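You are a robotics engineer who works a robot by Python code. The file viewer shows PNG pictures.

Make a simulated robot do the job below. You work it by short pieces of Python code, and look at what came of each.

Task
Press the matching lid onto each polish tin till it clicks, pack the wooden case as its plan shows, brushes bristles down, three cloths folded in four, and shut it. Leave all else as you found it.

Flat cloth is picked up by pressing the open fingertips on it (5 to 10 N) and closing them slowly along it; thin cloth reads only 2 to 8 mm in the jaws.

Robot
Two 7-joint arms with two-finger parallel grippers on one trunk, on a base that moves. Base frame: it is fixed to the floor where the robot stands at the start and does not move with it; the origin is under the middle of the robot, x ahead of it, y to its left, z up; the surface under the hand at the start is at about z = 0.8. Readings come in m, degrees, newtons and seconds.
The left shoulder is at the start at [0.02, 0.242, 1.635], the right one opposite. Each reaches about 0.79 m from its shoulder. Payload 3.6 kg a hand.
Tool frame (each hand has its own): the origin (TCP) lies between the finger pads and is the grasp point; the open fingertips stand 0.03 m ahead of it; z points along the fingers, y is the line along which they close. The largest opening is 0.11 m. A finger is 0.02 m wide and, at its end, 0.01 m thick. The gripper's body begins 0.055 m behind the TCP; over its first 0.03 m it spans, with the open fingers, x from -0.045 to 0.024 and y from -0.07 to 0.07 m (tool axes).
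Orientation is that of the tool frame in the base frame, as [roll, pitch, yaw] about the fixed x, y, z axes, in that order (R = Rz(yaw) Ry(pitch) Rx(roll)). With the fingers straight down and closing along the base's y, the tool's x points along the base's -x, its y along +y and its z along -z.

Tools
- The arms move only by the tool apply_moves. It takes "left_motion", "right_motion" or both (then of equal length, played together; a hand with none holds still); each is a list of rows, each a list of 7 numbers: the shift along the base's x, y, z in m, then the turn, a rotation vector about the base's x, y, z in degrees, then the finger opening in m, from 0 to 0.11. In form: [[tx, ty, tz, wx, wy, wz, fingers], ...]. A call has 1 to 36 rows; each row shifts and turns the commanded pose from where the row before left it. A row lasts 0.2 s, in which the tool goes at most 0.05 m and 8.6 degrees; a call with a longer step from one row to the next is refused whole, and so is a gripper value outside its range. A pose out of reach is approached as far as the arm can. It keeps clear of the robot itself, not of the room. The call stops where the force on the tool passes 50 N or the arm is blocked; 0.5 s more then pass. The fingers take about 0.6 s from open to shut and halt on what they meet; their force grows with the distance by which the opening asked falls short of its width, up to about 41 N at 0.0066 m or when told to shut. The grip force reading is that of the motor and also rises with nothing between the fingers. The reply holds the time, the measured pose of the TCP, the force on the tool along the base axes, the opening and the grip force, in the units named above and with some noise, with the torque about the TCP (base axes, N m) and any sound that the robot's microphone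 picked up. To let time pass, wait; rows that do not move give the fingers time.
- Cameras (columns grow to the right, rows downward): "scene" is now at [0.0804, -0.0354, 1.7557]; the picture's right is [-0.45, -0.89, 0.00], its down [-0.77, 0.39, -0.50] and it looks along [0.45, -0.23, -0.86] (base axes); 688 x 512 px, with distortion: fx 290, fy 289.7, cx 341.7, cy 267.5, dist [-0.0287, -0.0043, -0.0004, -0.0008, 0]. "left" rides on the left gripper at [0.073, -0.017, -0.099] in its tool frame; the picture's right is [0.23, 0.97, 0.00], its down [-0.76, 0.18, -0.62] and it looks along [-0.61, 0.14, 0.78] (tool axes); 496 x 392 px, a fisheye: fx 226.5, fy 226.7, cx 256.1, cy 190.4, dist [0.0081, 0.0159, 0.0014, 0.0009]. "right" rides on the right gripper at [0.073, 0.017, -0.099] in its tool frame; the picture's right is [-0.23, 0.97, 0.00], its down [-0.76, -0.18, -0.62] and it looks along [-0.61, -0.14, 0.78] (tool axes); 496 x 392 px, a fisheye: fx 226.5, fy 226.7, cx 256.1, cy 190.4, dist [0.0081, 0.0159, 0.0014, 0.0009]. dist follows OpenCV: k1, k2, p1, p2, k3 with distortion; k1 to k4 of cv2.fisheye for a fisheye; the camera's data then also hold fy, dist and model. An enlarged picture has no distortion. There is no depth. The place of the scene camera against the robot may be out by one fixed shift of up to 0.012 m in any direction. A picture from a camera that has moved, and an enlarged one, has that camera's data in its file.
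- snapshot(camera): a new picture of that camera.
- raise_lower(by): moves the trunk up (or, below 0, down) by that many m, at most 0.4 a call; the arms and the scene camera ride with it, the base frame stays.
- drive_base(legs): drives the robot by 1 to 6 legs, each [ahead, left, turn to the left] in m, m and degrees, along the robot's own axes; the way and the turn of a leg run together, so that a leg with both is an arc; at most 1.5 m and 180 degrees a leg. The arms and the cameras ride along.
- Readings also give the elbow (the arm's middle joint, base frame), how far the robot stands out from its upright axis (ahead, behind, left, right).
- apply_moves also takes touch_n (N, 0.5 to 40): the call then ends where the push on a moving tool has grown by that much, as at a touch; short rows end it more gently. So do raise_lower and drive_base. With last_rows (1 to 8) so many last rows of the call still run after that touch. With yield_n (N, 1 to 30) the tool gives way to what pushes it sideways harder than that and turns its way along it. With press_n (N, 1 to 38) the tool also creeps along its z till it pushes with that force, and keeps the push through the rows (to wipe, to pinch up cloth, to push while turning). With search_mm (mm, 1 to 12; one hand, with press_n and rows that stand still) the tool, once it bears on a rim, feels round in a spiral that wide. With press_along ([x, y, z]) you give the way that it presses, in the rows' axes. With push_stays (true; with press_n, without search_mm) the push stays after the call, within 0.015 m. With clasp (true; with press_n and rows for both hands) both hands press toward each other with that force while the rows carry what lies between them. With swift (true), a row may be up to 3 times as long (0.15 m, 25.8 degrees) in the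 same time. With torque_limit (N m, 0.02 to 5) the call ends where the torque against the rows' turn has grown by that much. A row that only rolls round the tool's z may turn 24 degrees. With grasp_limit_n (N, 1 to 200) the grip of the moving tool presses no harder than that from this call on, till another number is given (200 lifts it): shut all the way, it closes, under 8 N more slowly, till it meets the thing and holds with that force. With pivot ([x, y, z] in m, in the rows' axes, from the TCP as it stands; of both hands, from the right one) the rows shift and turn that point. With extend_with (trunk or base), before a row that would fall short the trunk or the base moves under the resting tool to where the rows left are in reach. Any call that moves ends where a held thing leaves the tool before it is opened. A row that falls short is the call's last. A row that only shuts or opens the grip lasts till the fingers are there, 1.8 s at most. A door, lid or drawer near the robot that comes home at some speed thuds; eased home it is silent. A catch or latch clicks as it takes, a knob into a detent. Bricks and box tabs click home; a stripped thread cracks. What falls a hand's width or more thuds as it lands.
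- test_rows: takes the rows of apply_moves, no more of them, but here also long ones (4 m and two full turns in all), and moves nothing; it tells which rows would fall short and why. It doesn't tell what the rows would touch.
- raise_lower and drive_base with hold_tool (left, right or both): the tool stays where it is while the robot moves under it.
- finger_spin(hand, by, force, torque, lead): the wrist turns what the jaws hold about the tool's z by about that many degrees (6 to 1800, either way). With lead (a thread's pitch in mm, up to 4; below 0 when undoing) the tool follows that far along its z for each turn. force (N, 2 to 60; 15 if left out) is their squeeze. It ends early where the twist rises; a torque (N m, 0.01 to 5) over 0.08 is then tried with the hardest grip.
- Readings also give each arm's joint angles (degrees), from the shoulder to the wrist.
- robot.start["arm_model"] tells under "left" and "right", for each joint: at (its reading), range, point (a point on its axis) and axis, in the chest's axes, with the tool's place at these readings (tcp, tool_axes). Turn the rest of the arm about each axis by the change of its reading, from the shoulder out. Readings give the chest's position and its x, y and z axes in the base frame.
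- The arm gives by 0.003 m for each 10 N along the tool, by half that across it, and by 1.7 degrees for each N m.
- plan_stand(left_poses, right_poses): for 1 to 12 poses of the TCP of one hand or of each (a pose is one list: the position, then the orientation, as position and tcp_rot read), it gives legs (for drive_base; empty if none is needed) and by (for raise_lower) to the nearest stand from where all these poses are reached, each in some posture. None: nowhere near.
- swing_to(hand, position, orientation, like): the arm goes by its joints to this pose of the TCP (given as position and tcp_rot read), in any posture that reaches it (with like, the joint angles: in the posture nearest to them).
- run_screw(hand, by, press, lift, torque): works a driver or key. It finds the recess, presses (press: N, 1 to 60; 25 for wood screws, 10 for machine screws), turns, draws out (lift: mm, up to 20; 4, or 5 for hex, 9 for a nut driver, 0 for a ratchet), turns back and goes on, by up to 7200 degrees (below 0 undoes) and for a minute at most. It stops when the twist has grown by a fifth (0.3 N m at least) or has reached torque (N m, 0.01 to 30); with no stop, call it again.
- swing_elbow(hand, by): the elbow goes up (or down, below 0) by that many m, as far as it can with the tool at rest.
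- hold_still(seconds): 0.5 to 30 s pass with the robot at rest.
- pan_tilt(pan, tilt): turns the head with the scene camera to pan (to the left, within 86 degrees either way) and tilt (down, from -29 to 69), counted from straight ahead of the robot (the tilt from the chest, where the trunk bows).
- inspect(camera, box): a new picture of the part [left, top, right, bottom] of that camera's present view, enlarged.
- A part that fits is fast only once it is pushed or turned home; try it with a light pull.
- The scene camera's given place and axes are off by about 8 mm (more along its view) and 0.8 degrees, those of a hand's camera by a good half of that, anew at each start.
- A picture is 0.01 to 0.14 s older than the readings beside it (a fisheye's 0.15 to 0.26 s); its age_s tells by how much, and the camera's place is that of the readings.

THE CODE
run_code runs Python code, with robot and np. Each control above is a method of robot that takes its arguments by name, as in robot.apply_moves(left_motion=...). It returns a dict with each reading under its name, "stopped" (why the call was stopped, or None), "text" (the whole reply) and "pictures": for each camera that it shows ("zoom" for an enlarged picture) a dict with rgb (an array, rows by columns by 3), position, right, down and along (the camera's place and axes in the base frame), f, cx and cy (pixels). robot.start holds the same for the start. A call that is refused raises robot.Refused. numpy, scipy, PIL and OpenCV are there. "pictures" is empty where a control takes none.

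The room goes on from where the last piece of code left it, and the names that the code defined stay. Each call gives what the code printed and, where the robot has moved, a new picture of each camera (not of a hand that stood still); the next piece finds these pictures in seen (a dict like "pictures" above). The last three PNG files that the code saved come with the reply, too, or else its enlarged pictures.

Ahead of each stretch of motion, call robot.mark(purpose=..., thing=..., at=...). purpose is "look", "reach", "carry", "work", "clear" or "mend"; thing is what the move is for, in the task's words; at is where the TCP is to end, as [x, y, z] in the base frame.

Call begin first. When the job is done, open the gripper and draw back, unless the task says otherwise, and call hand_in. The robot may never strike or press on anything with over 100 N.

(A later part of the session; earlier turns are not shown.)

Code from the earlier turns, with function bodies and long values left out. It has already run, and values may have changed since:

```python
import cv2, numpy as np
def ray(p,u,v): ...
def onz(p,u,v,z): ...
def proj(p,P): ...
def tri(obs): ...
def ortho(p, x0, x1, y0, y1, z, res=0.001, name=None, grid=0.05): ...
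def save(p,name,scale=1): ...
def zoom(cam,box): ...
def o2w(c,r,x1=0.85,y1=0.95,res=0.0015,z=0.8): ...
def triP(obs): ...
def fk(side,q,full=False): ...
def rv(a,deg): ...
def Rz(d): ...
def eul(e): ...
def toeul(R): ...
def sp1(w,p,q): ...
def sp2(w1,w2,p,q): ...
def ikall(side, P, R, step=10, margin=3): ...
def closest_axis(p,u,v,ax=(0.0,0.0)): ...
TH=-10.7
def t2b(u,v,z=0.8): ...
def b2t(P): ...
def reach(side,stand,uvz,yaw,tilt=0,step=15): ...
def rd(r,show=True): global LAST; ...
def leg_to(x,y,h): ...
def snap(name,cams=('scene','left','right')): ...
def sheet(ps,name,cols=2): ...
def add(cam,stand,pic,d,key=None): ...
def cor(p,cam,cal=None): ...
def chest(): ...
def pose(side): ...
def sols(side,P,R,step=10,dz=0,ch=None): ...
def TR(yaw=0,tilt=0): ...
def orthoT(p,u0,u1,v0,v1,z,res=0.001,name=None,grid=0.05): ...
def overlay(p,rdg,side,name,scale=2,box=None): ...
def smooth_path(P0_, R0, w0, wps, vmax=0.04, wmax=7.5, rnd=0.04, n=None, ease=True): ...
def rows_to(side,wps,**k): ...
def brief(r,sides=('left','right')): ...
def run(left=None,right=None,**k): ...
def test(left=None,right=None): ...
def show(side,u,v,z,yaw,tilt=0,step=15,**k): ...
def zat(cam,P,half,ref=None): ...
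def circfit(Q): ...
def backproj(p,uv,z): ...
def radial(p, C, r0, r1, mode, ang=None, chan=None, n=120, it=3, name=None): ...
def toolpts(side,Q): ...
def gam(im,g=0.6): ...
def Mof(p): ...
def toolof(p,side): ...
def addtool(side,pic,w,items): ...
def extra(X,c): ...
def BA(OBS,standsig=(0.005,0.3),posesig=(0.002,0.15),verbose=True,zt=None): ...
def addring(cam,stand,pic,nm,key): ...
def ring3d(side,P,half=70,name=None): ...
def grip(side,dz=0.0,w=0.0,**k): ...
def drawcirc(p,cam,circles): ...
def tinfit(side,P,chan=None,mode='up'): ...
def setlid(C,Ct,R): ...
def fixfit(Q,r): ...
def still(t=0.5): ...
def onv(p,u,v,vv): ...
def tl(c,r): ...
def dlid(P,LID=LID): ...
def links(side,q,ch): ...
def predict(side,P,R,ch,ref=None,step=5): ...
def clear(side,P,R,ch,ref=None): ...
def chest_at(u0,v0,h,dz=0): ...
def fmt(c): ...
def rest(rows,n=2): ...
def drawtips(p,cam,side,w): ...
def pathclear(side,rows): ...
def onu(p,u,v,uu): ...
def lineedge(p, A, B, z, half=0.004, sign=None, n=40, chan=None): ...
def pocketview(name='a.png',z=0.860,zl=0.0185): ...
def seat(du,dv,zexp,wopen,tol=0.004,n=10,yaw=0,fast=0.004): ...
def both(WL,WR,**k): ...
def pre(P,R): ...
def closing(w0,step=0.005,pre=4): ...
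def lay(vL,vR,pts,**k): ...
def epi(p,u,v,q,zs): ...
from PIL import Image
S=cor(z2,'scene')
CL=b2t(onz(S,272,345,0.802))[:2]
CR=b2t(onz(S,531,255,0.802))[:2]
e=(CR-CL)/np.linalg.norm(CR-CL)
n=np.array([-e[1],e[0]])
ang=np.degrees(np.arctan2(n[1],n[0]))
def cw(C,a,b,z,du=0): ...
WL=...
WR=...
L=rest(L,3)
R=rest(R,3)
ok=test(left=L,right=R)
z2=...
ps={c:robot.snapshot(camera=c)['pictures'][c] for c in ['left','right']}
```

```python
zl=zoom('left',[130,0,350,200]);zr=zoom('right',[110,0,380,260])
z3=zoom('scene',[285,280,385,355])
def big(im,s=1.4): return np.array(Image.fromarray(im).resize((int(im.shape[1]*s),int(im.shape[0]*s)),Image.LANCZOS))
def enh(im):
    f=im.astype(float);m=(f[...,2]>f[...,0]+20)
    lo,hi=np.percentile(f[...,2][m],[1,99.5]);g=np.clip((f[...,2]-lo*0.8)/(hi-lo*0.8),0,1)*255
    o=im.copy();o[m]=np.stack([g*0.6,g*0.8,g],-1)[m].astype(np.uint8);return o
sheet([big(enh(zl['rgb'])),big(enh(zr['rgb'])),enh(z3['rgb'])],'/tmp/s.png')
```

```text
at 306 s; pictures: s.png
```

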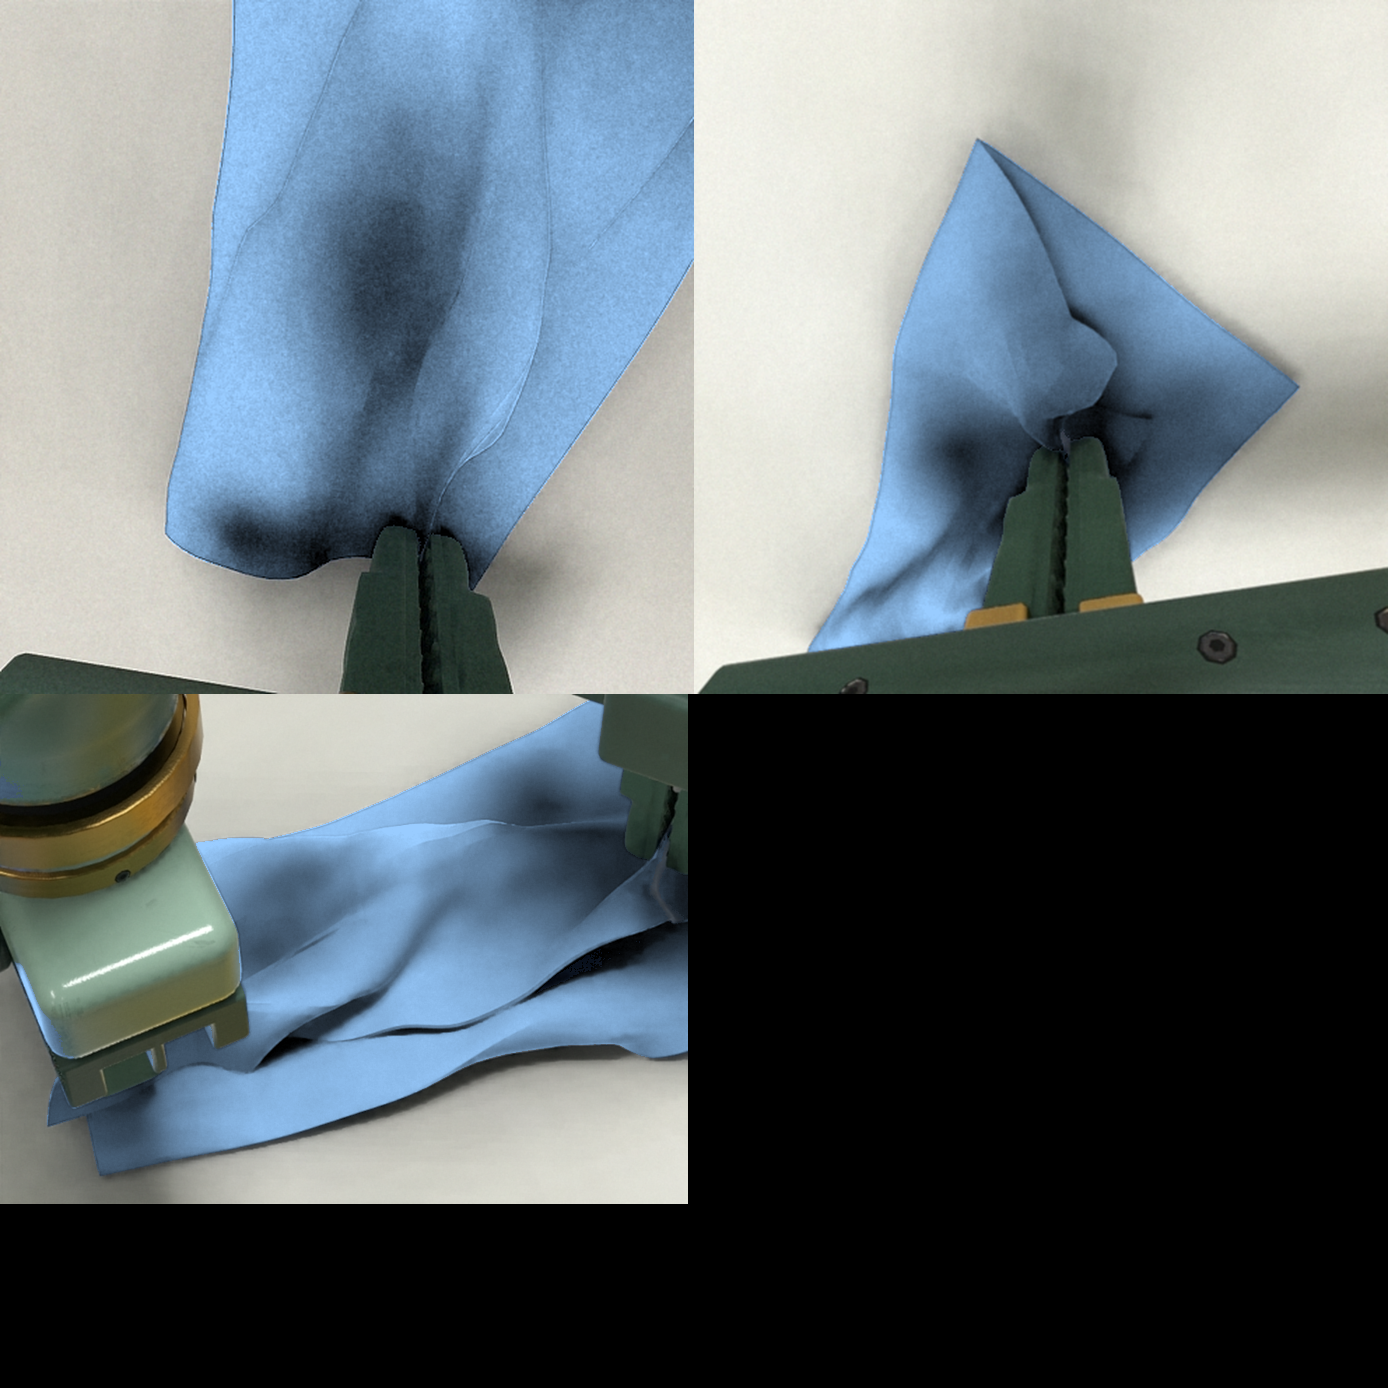

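```python
PL=b2t(pose('left')[0]);PR=b2t(pose('right')[0])
def tv(d): return Rz(TH)@np.array([d[0],d[1],d[2] if len(d)>2 else 0.0])
def row(d,w): return list(map(float,tv(d)))+[0,0,0,float(w)]
dl=-np.array([np.cos(np.radians(17)),np.sin(np.radians(17))]);dr=-np.array([np.cos(np.radians(58)),np.sin(np.radians(58))])
L=[row(dl*0.006,0)]*2+[row(dl*0.008,w) for w in(0.016,0.032,0.048)]+[row([0,0,0.004],0.048)]
R=[row(-n*0.006+e*0.004,0)]*2+[row(dr*0.008,w) for w in(0.016,0.032,0.048)]+[row([0,0,0.004],0.048)]
robot.mark(purpose='clear',thing='blue cloth (let go of first fold)',at=list(map(float,t2b(0.40,0.36,0.93))))
PL1=pose('left')[0]+np.sum([r_[:3] for r_ in L],0);PR1=pose('right')[0]+np.sum([r_[:3] for r_ in R],0)
L2=smooth_path(PL1,pose('left')[1],0.048,[(PL1+[0,0,0.04],None,None),(t2b(0.36,0.62,0.96),TR(95),0.048)],vmax=0.03,rnd=0.03)
R2=smooth_path(PR1,pose('right')[1],0.048,[(PR1+[0,0,0.04],None,None),(t2b(0.40,0.365,0.94),TR(191),0.085)],vmax=0.03,rnd=0.03)
N=max(len(L2),len(R2))
L2=smooth_path(PL1,pose('left')[1],0.048,[(PL1+[0,0,0.04],None,None),(t2b(0.36,0.62,0.96),TR(95),0.048)],vmax=0.03,rnd=0.03,n=N)
R2=smooth_path(PR1,pose('right')[1],0.048,[(PR1+[0,0,0.04],None,None),(t2b(0.40,0.365,0.94),TR(191),0.085)],vmax=0.03,rnd=0.03,n=N)
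L=rest(L+L2,2);R=rest(R+R2,2)
ok=test(left=L,right=R);print(len(L),ok)
if ok:
    r=run(left=L,right=R)
    z2=zoom('scene',[260,250,440,384]);save(z2,'/tmp/z.png')
    orthoT(cor(z2,'scene'),0.26,0.56,0.20,0.54,0.804,res=0.0004,name='/tmp/o_s.png',grid=0.02)
```

```text
TEST: every row is in reach
17 True
left uvz [0.3597 0.6207 0.9602] rpy [ 0.1 -0.3 95.6] F [0.3 0.3 0. ] T [-0.03  0.04  0.01] w 0.0479 grip 0.1 
    q [95.2, 39.4, -102.4, 110.0, -123.3, 92.8, -40.9] elbow [0.241 0.878 1.214]
right uvz [0.3999 0.3661 0.9401] rpy [  -0.1    0.  -168.9] F [ 0.3 -0.3  0.2] T [0.04 0.06 0.  ] w 0.0858 grip 0.1 
    q [65.3, 22.1, -65.0, 94.2, 107.6, -128.8, -82.3] elbow [0.246 0.126 1.081]
t 310.2 stopped: None ["left joints allow a turn about the tool's z of: [140.0, -240.0]", "right joints allow a turn about the tool's z of: [290.0, -100.0]"]
at 310 s; pictures: scene, right, left, z.png, o_s.png
```

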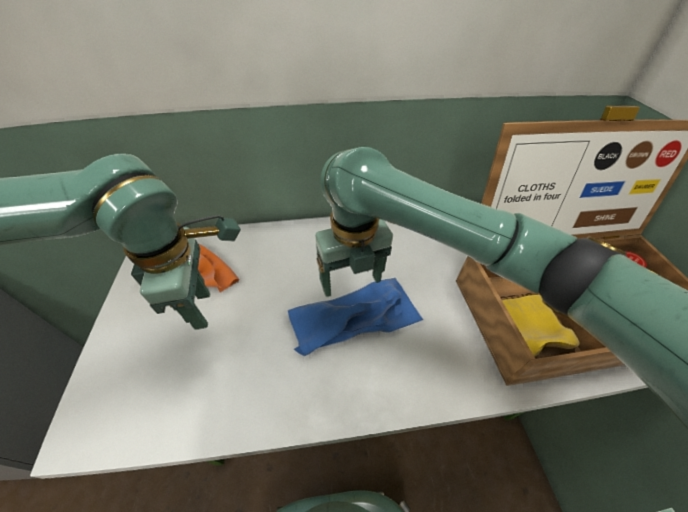

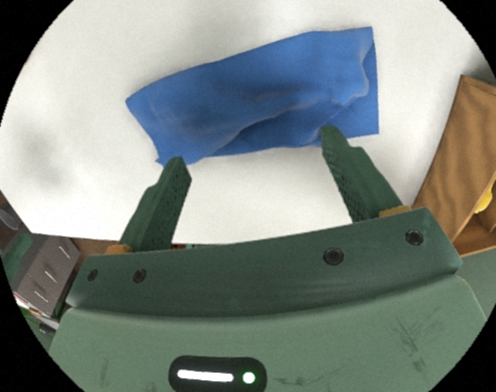

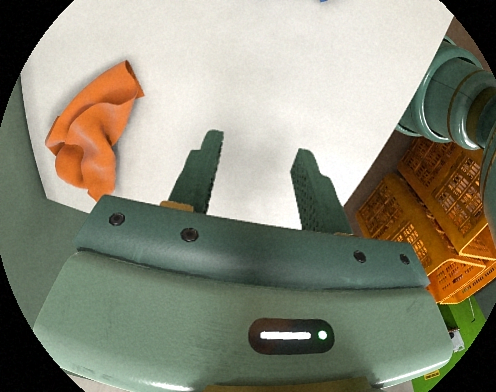

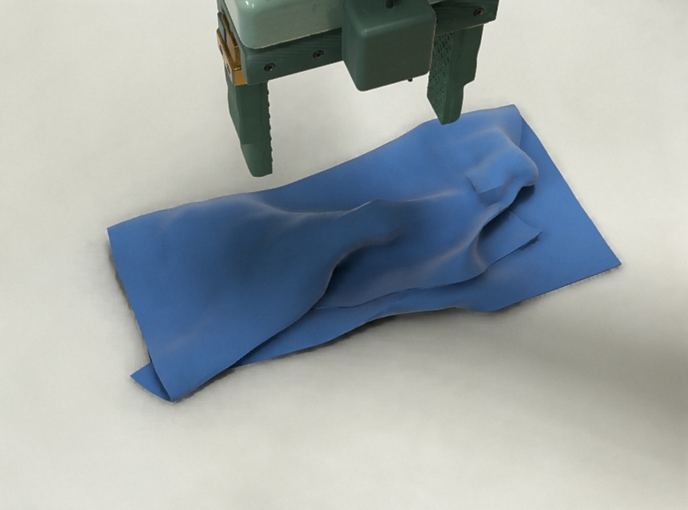

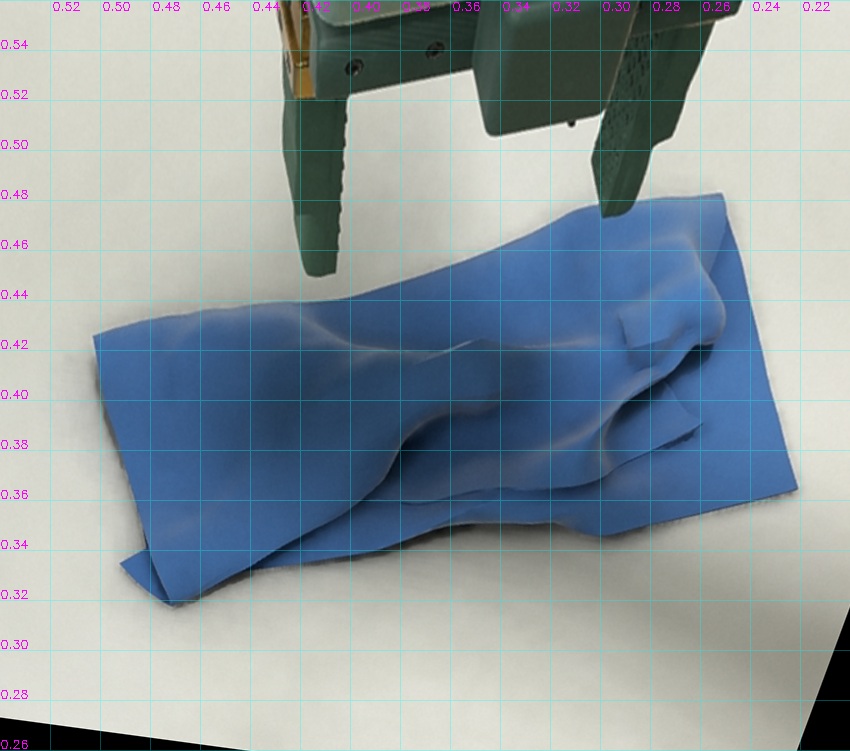

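```python
zr1=zoom('right',[115,30,265,180]);zr2=zoom('right',[245,15,395,165])
zs1=zoom('scene',[280,285,370,360]);zs2=zoom('scene',[345,270,435,340])
sheet([big(enh(zr1['rgb']),1.38),big(enh(zr2['rgb']),1.38),enh(zs1['rgb']),enh(zs2['rgb'])],'/tmp/s.png')
zr=zoom('right',[110,0,400,200]);q=cor(zr,'right');q['rgb']=enh(q['rgb'])
orthoT(q,0.26,0.56,0.20,0.54,0.804,res=0.0004,name='/tmp/o_r.png',grid=0.02)
```

```text
at 310 s; pictures: s.png, o_r.png
```

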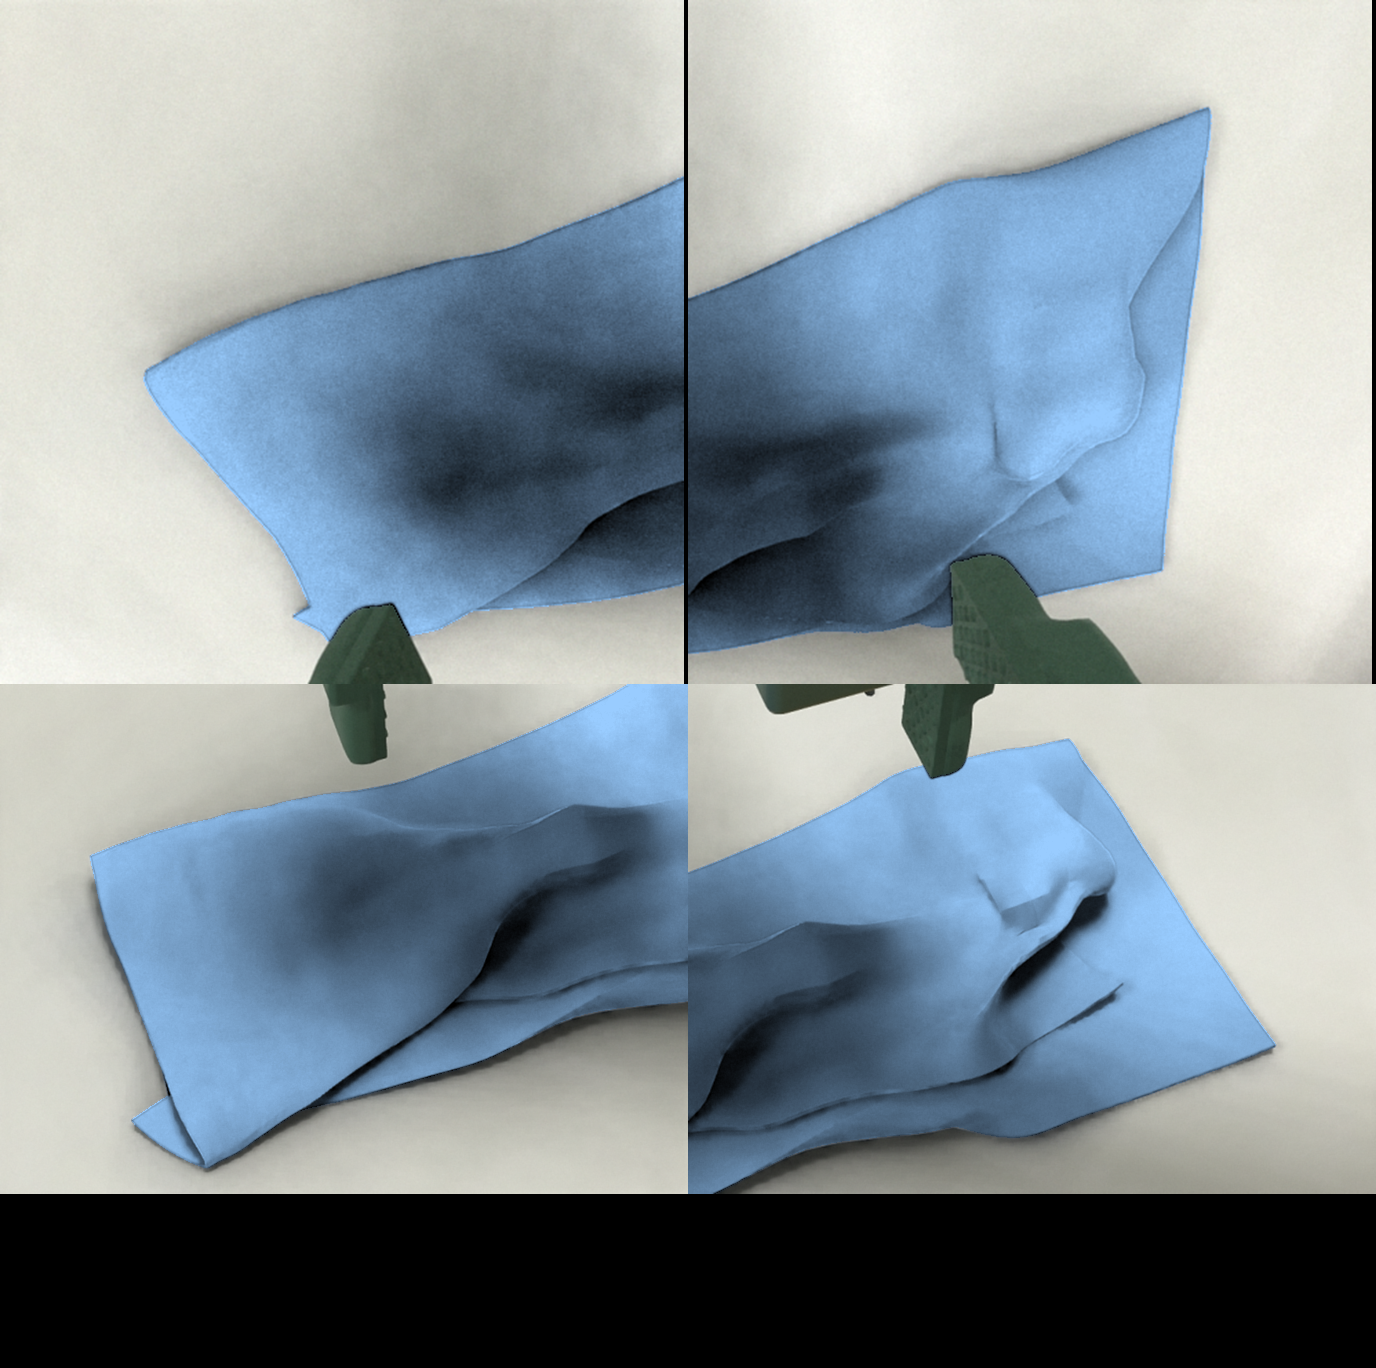

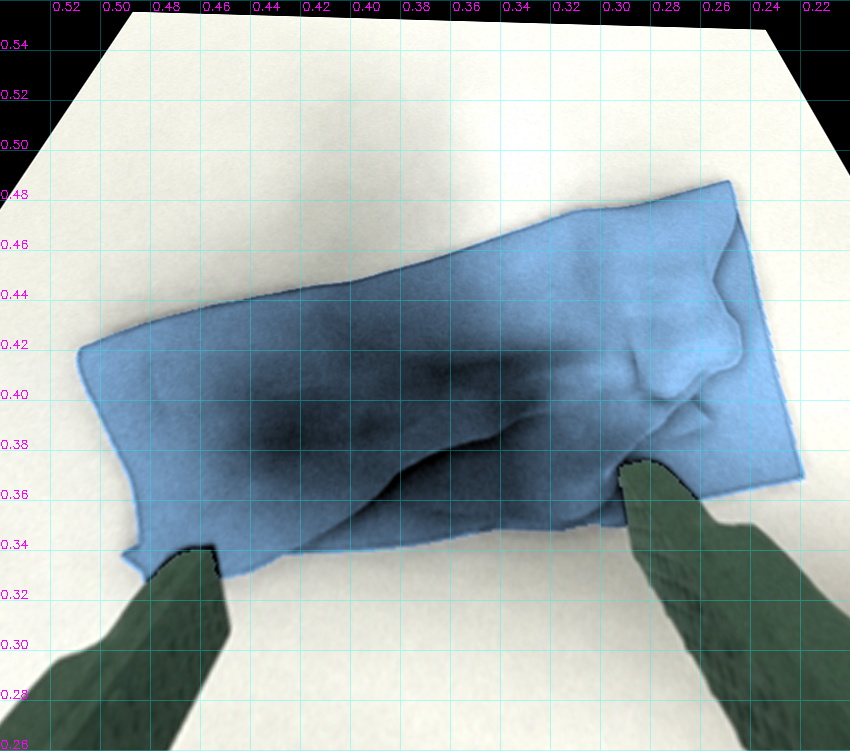

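```python
S1,S2,R1,R2=cor(zs1,'scene'),cor(zs2,'scene'),cor(zr1,'right'),cor(zr2,'right')
def T(S,a,Rr,b,oa,ob):
    X,res=tri([(S,a[0]-oa[0],a[1]-oa[1]),(Rr,(b[0]-ob[0])/1.38,(b[1]-ob[1])/1.38)]);return b2t(X).round(4),res.round(4)[0]
for nm,a,b in [('LR corner',(1275,1047),(1162,570)),('crease R',(1070,740),(1209,108)),('mark far',(978,878),(995,425)),('mark near',(1003,915),(1000,465)),('bump tip',(1113,890),(1138,415)),('top R corner',(1122,986),(1070,503))]:
    print(nm,T(S2,a,R2,b,(688,684),(688,0)))
for nm,a,b in [('crease L',(92,857),(146,375)),('top L corner',(133,1119),(294,617)),('pleat kink',(497,925),(588,525)),('pleat low',(470,990),(555,557)),('pleat r',(550,880),(640,495))]:
    print(nm,T(S1,a,R1,b,(0,684),(0,0)))
zl=robot.snapshot(camera='left')['pictures']['left']
print(b2t(cor(zl,'left')['position']),b2t(R1['position']),b2t(S1['position']))
```

```text
LR corner (array([0.367 , 0.2175, 0.7997]), np.float64(0.0018))
crease R (array([0.488 , 0.247 , 0.7975]), np.float64(0.0017))
mark far (array([0.4219, 0.2949, 0.8217]), np.float64(0.0024))
mark near (array([0.4101, 0.29  , 0.8185]), np.float64(0.0022))
bump tip (array([0.4206, 0.2511, 0.8109]), np.float64(0.004))
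top R corner (array([0.3922, 0.2568, 0.8006]), np.float64(0.0014))
crease L (array([0.421 , 0.5021, 0.8114]), np.float64(0.0011))
top L corner (array([0.3363, 0.4923, 0.8018]), np.float64(0.0004))
pleat kink (array([0.3758, 0.3805, 0.8181]), np.float64(0.0002))
pleat low (array([0.3606, 0.392 , 0.809 ]), np.float64(0.0015))
pleat r (array([0.3865, 0.3634, 0.8225]), np.float64(0.0008))
[0.3847 0.5521 1.0609] [0.469  0.3619 1.0319] [0.0794 0.4328 1.334 ]
at 310 s; pictures: none, as the robot has not moved
```

```python
robot.mark(purpose='mend',thing='blue cloth (take the top layer to redo the fold)',at=list(map(float,t2b(0.355,0.435,0.836))))
L,R=both([(t2b(0.355,0.47,0.90),None,None),(t2b(0.355,0.437,0.868),TR(112),0.06)],[(t2b(0.42,0.29,0.895),None,None),(t2b(0.424,0.277,0.872),TR(108),0.06)],vmax=0.03,rnd=0.03)
L=rest(L,2);R=rest(R,2)
ok=test(left=L,right=R);print(len(L),ok,pathclear('right',R).min(0))
if ok:
    r=run(left=L,right=R)
    zl=zoom('left',[140,20,360,220]);zr=zoom('right',[140,20,360,220]);zs=zoom('scene',[275,260,435,378])
    sheet([big(enh(zl['rgb']),1.38),big(enh(zr['rgb']),1.38),enh(zs['rgb'])],'/tmp/s.png')
    q=cor(zl,'left');q['rgb']=enh(q['rgb'])
    orthoT(q,0.28,0.48,0.34,0.54,0.806,res=0.0003,name='/tmp/o_l.png',grid=0.02)
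    q=cor(zr,'right');q['rgb']=enh(q['rgb'])
    orthoT(q,0.33,0.53,0.19,0.39,0.812,res=0.0003,name='/tmp/o_r.png',grid=0.02)
```

```text
TEST: every row is in reach
min clear lid/back/right [0.073 0.212 0.373] rows [12  3 14] unreach 0
18 True [0.073 0.212 0.373]
left uvz [0.3553 0.4362 0.8677] rpy [ -0.3   0.3 111.8] F [0.1 0.3 0.2] T [-0.05  0.01  0.01] w 0.0601 grip 0.0 
    q [81.0, 5.7, -101.4, 83.0, -130.7, 90.6, -14.5] elbow [0.282 0.705 1.136]
right uvz [0.4232 0.2763 0.8717] rpy [  0.1  -0.1 108. ] F [ 0.  -0.1  0.5] T [0.03 0.03 0.01] w 0.0607 grip 0.0 
    q [56.2, 30.5, -59.8, 88.1, 94.4, -116.2, -22.2] elbow [0.208 0.082 1.055]
t 314.0 stopped: None ["left joints allow a turn about the tool's z of: [160.0, -200.0]", "right joints allow a turn about the tool's z of: [190.0, -150.0]"]
at 314 s; pictures: scene, right, left, s.png, o_l.png, o_r.png
```

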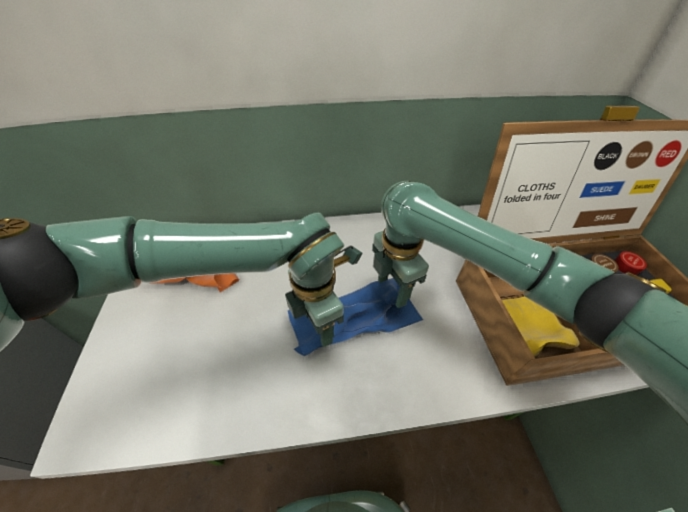

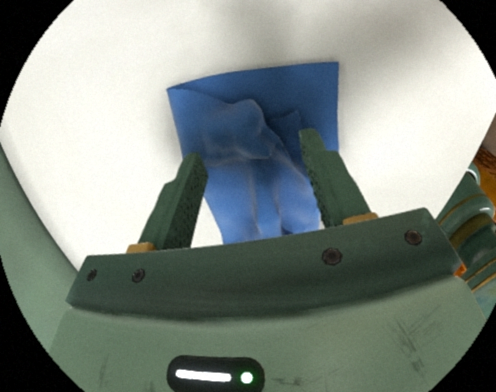

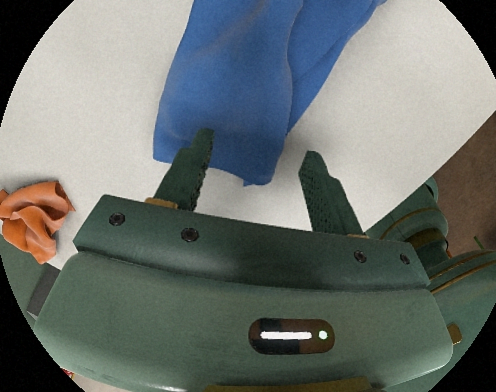

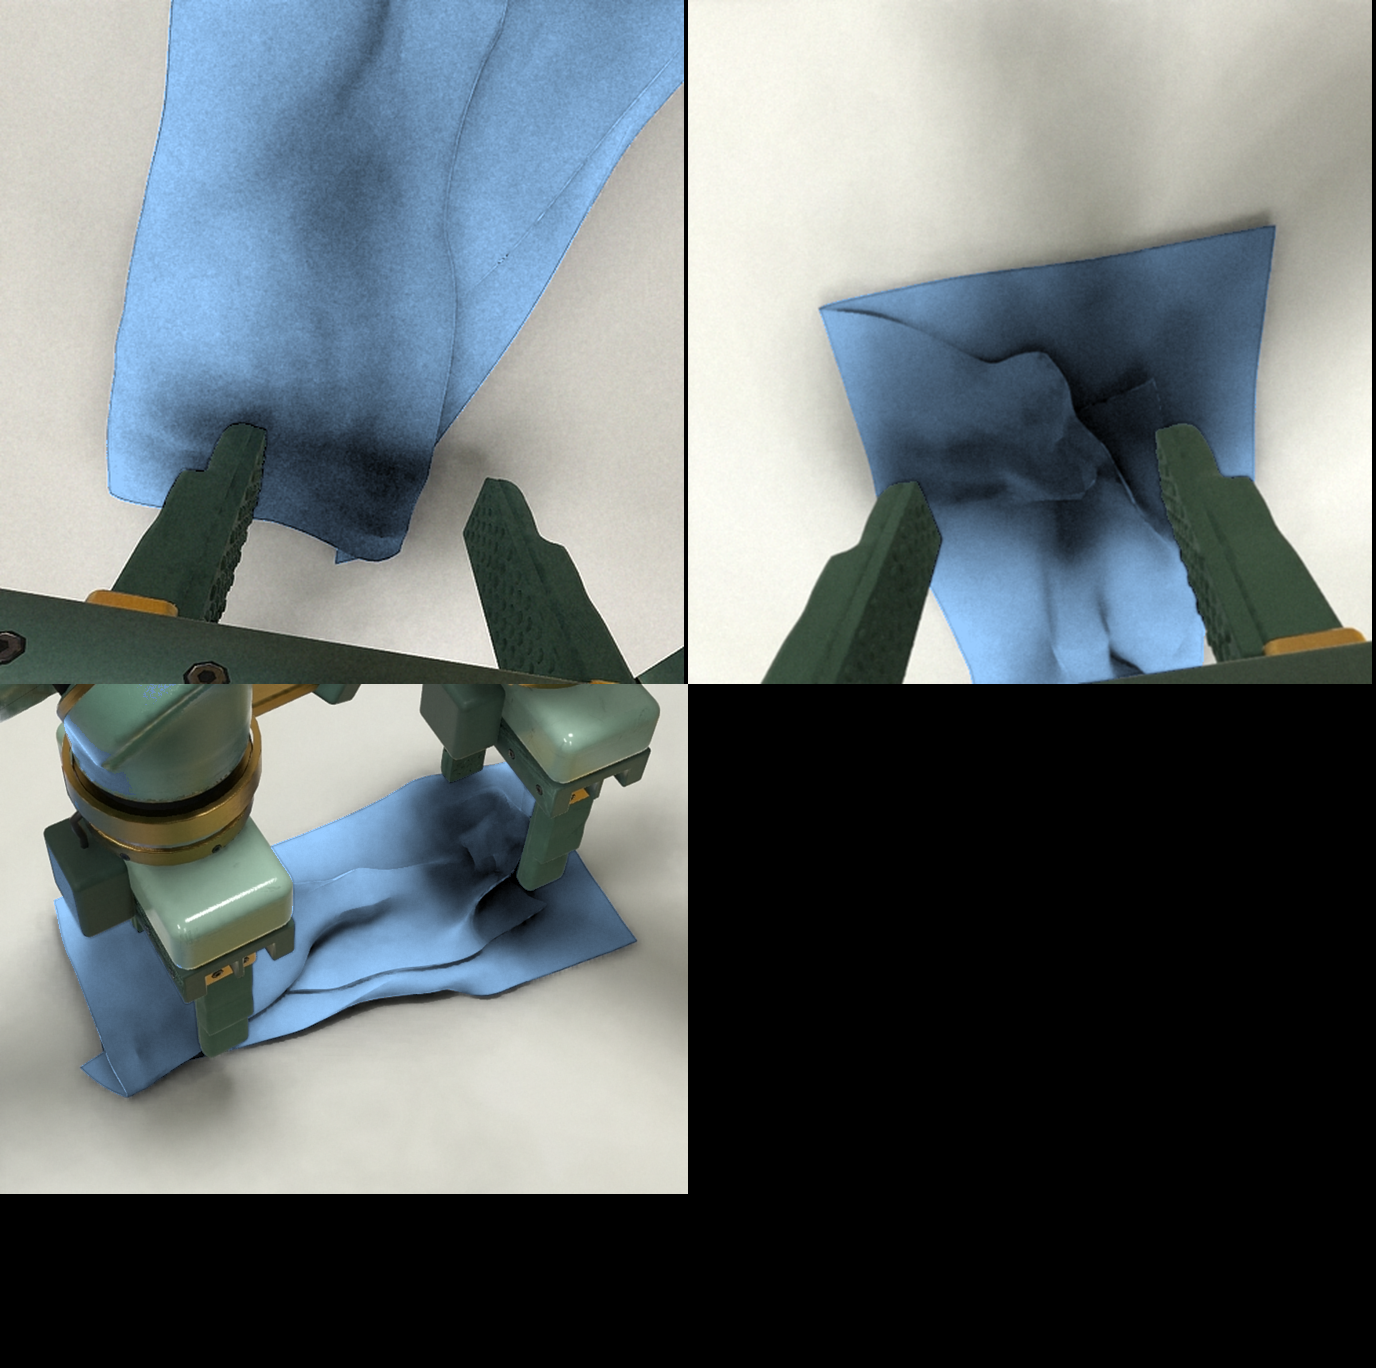

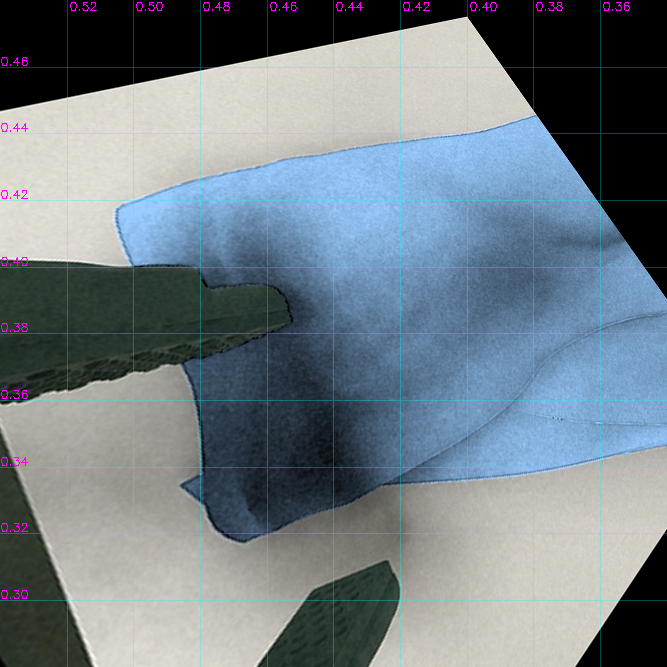

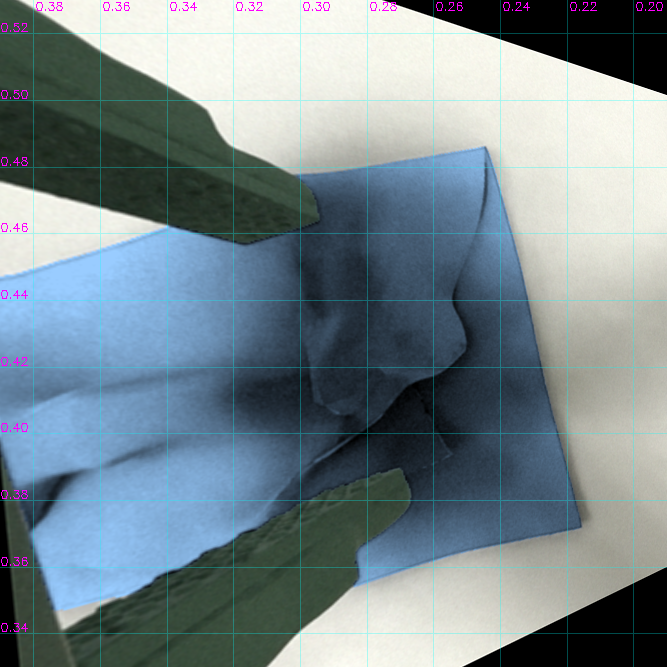

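```python
L,R=both([(t2b(0.352,0.437,0.8355),None,0.06)],[(t2b(0.421,0.276,0.8395),None,0.06)],vmax=0.012)
cl=closing(0.06,step=0.008,pre=1)
r=run(left=L+cl,right=R+cl)
zl=zoom('left',[140,20,360,220]);zr=zoom('right',[140,20,360,220]);zs=zoom('scene',[275,260,435,378])
sheet([big(enh(zl['rgb']),1.38),big(enh(zr['rgb']),1.38),enh(zs['rgb'])],'/tmp/s.png')
```

```text
left uvz [0.3521 0.4375 0.8354] rpy [ -0.1   0.2 111.8] F [0.4 0.5 0.9] T [-0.09  0.01  0.02] w 0.0026 grip 10.2 
    q [77.5, 4.9, -102.8, 80.1, -132.3, 87.2, -14.0] elbow [0.277 0.7   1.117]
right uvz [0.4213 0.2763 0.8396] rpy [ -0.1  -0.1 108. ] F [0.3 0.1 0.4] T [0.03 0.05 0.01] w 0.0033 grip 16.5 
    q [53.3, 29.1, -59.9, 84.7, 89.1, -111.4, -26.6] elbow [0.201 0.089 1.041]
t 323.1 stopped: None ["left joints allow a turn about the tool's z of: [170.0, -200.0]", "right joints allow a turn about the tool's z of: [200.0, -140.0]"]
at 323 s; pictures: scene, right, left, s.png
```

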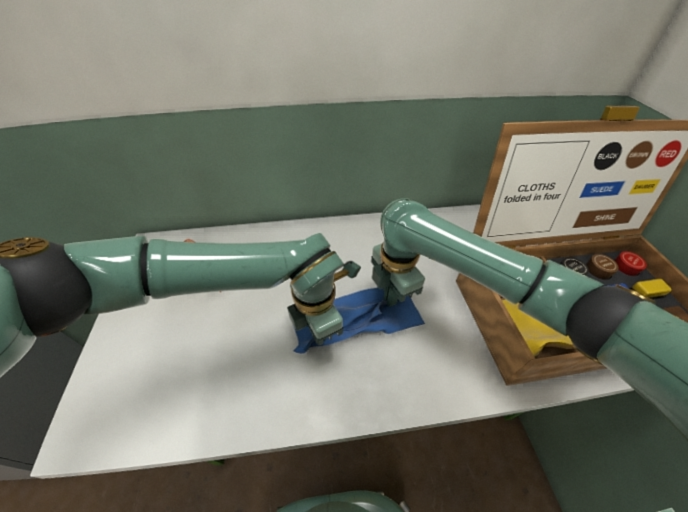

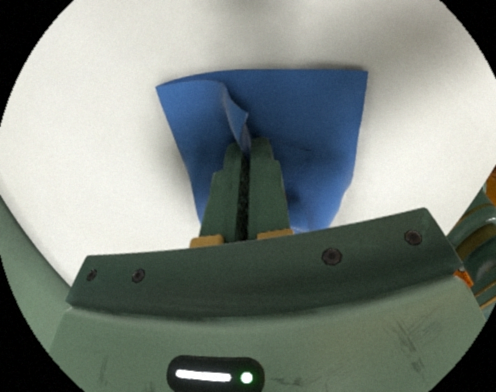

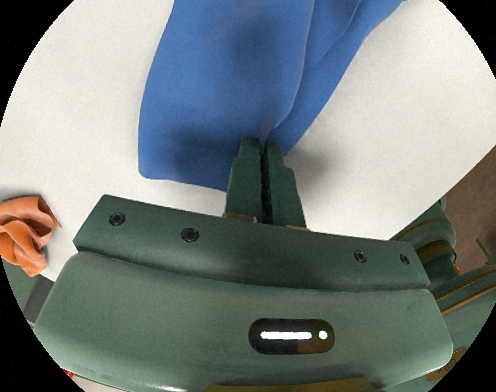

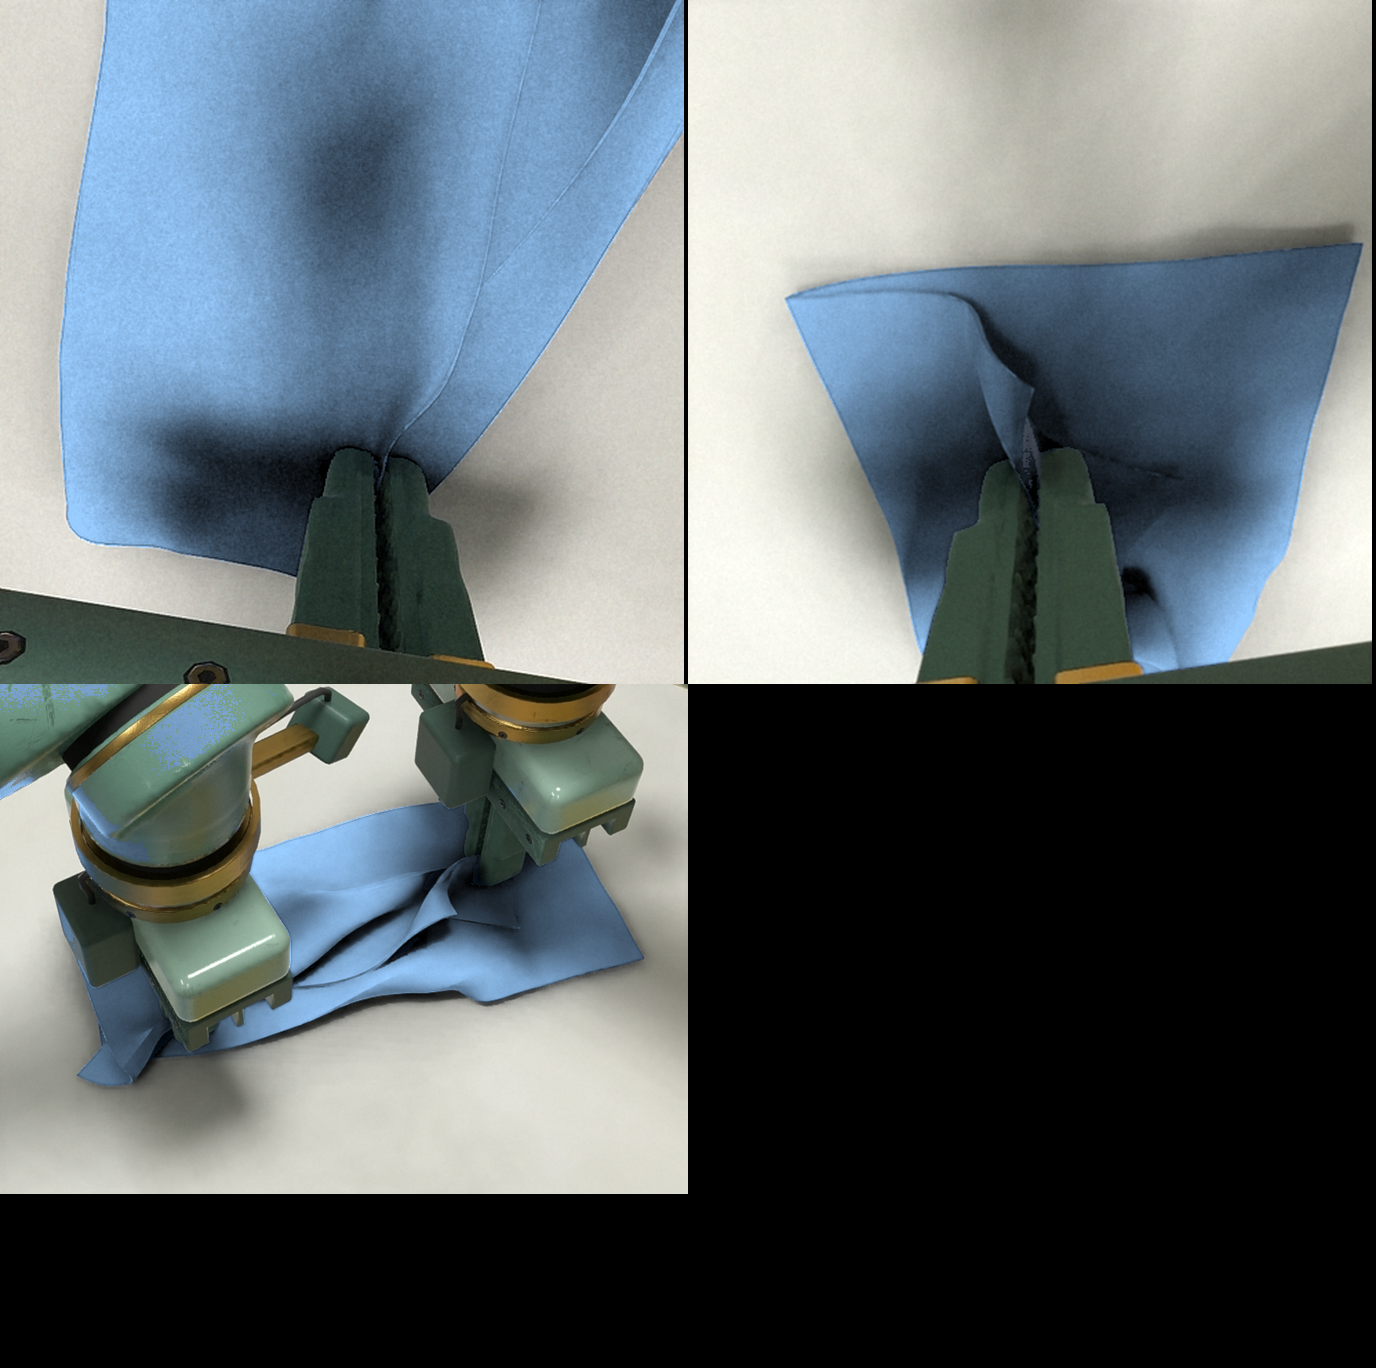

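```python
robot.mark(purpose='mend',thing='blue cloth (hang it open)',at=list(map(float,t2b(0.47,0.52,1.08))))
L,R=both([(t2b(0.375,0.447,0.90),None,0.0),(t2b(0.41,0.49,1.0),None,0.0),(t2b(0.47,0.52,1.08),TR(92),0.0)],
         [(t2b(0.435,0.28,0.90),None,0.0),(t2b(0.44,0.31,1.0),None,0.0),(t2b(0.474,0.336,1.084),TR(90),0.0)],vmax=0.025,rnd=0.04)
L=rest(L,4);R=rest(R,4)
ok=test(left=L,right=R);print(len(L),ok,pathclear('right',R).min(0))
if ok: r=run(left=L,right=R)
z2=zoom('scene',[200,140,440,318]);save(z2,'/tmp/z.png')
```

```text
TEST: every row is in reach
min clear lid/back/right [0.077 0.198 0.377] rows [ 0 12  1] unreach 0
17 True [0.077 0.198 0.377]
left uvz [0.4704 0.5194 1.0813] rpy [-0.3 -0.3 92. ] F [ 0.3 -3.3  0.1] T [-0.15  0.01  0.02] w 0.0026 grip 10.9 
    q [106.6, 13.2, -98.2, 70.8, -112.0, 106.2, -65.1] elbow [0.288 0.745 1.277]
right uvz [0.474  0.337  1.0854] rpy [ 0.1  0.2 90.4] F [ 0.1  3.4 -0.1] T [0.15 0.05 0.03] w 0.0033 grip 16.2 
    q [90.2, 21.4, -70.2, 76.9, 129.2, -133.2, 12.0] elbow [0.283 0.131 1.204]
t 326.6 stopped: None ["left joints allow a turn about the tool's z of: [110.0, -260.0]", "right joints allow a turn about the tool's z of: [200.0, -200.0]"]
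at 327 s; pictures: scene, right, left, z.png
```

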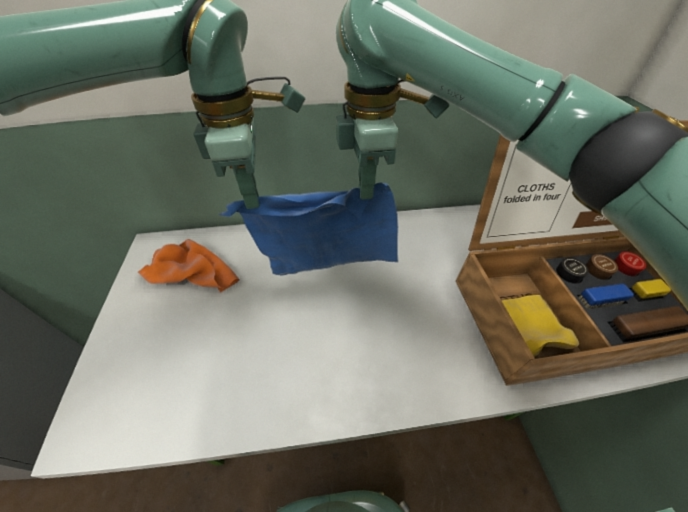

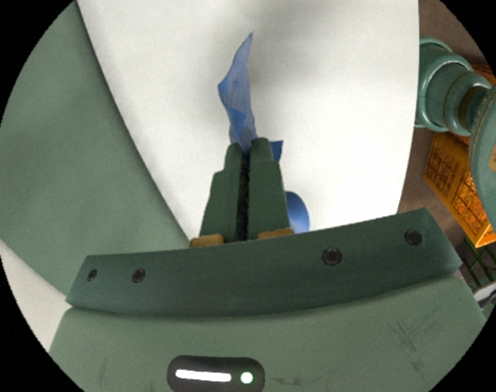

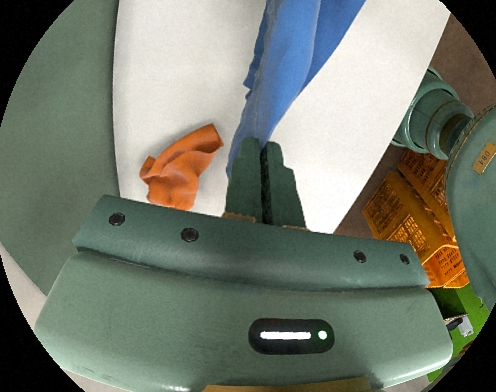

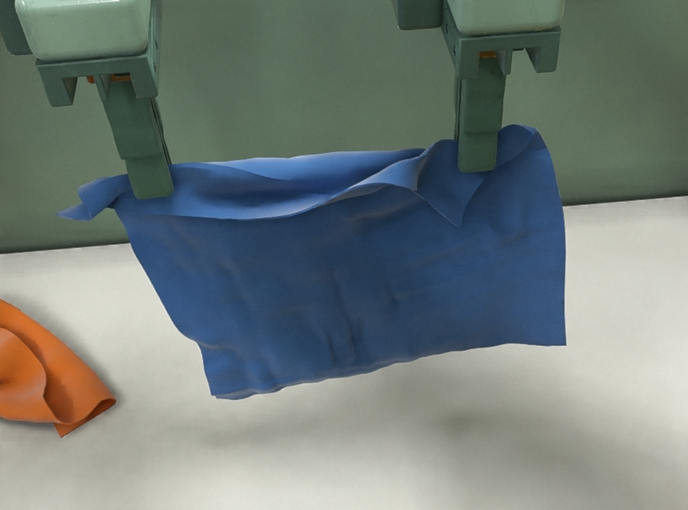

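```python
robot.mark(purpose='mend',thing='blue cloth (lay it flat)',at=list(map(float,t2b(0.285,0.516,0.846))))
pts=[(0.485,1.045),(0.435,0.99),(0.365,0.93),(0.305,0.887),(0.275,0.875),(0.287,0.846)]
L,R=lay(0.516,0.341,pts,vmax=0.022,rnd=0.02)
L=rest(L,3);R=rest(R,3)
ok=test(left=L,right=R);print(len(L),ok,pathclear('right',R).min(0))
if ok:
    r=run(left=L,right=R)
    z2=zoom('scene',[220,240,460,418]);save(z2,'/tmp/z.png')
    orthoT(cor(z2,'scene'),0.20,0.56,0.24,0.62,0.802,res=0.0005,name='/tmp/o_s.png',grid=0.02)
```

```text
TEST: every row is in reach
min clear lid/back/right [0.135 0.188 0.362] rows [ 0  1 14] unreach 0
20 True [0.135 0.188 0.362]
left uvz [0.2859 0.5169 0.8445] rpy [-0.3 -0.2 92. ] F [-0.2  0.5  0.1] T [-0.09 -0.03  0.02] w 0.0026 grip 10.6 
    q [79.2, 21.5, -107.1, 107.0, -138.3, 86.9, -22.1] elbow [0.266 0.79  1.129]
right uvz [0.2912 0.3401 0.8485] rpy [ 0.2 -0.1 89.7] F [ 0.1 -0.2  0.5] T [0.03 0.05 0.02] w 0.0033 grip 16.8 
    q [53.8, 33.7, -76.6, 113.1, 90.2, -112.9, 21.8] elbow [0.19  0.068 1.045]
t 331.5 stopped: None ["left joints allow a turn about the tool's z of: [170.0, -210.0]", "right joints allow a turn about the tool's z of: [150.0, -190.0]"]
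at 332 s; pictures: scene, right, left, z.png, o_s.png
```

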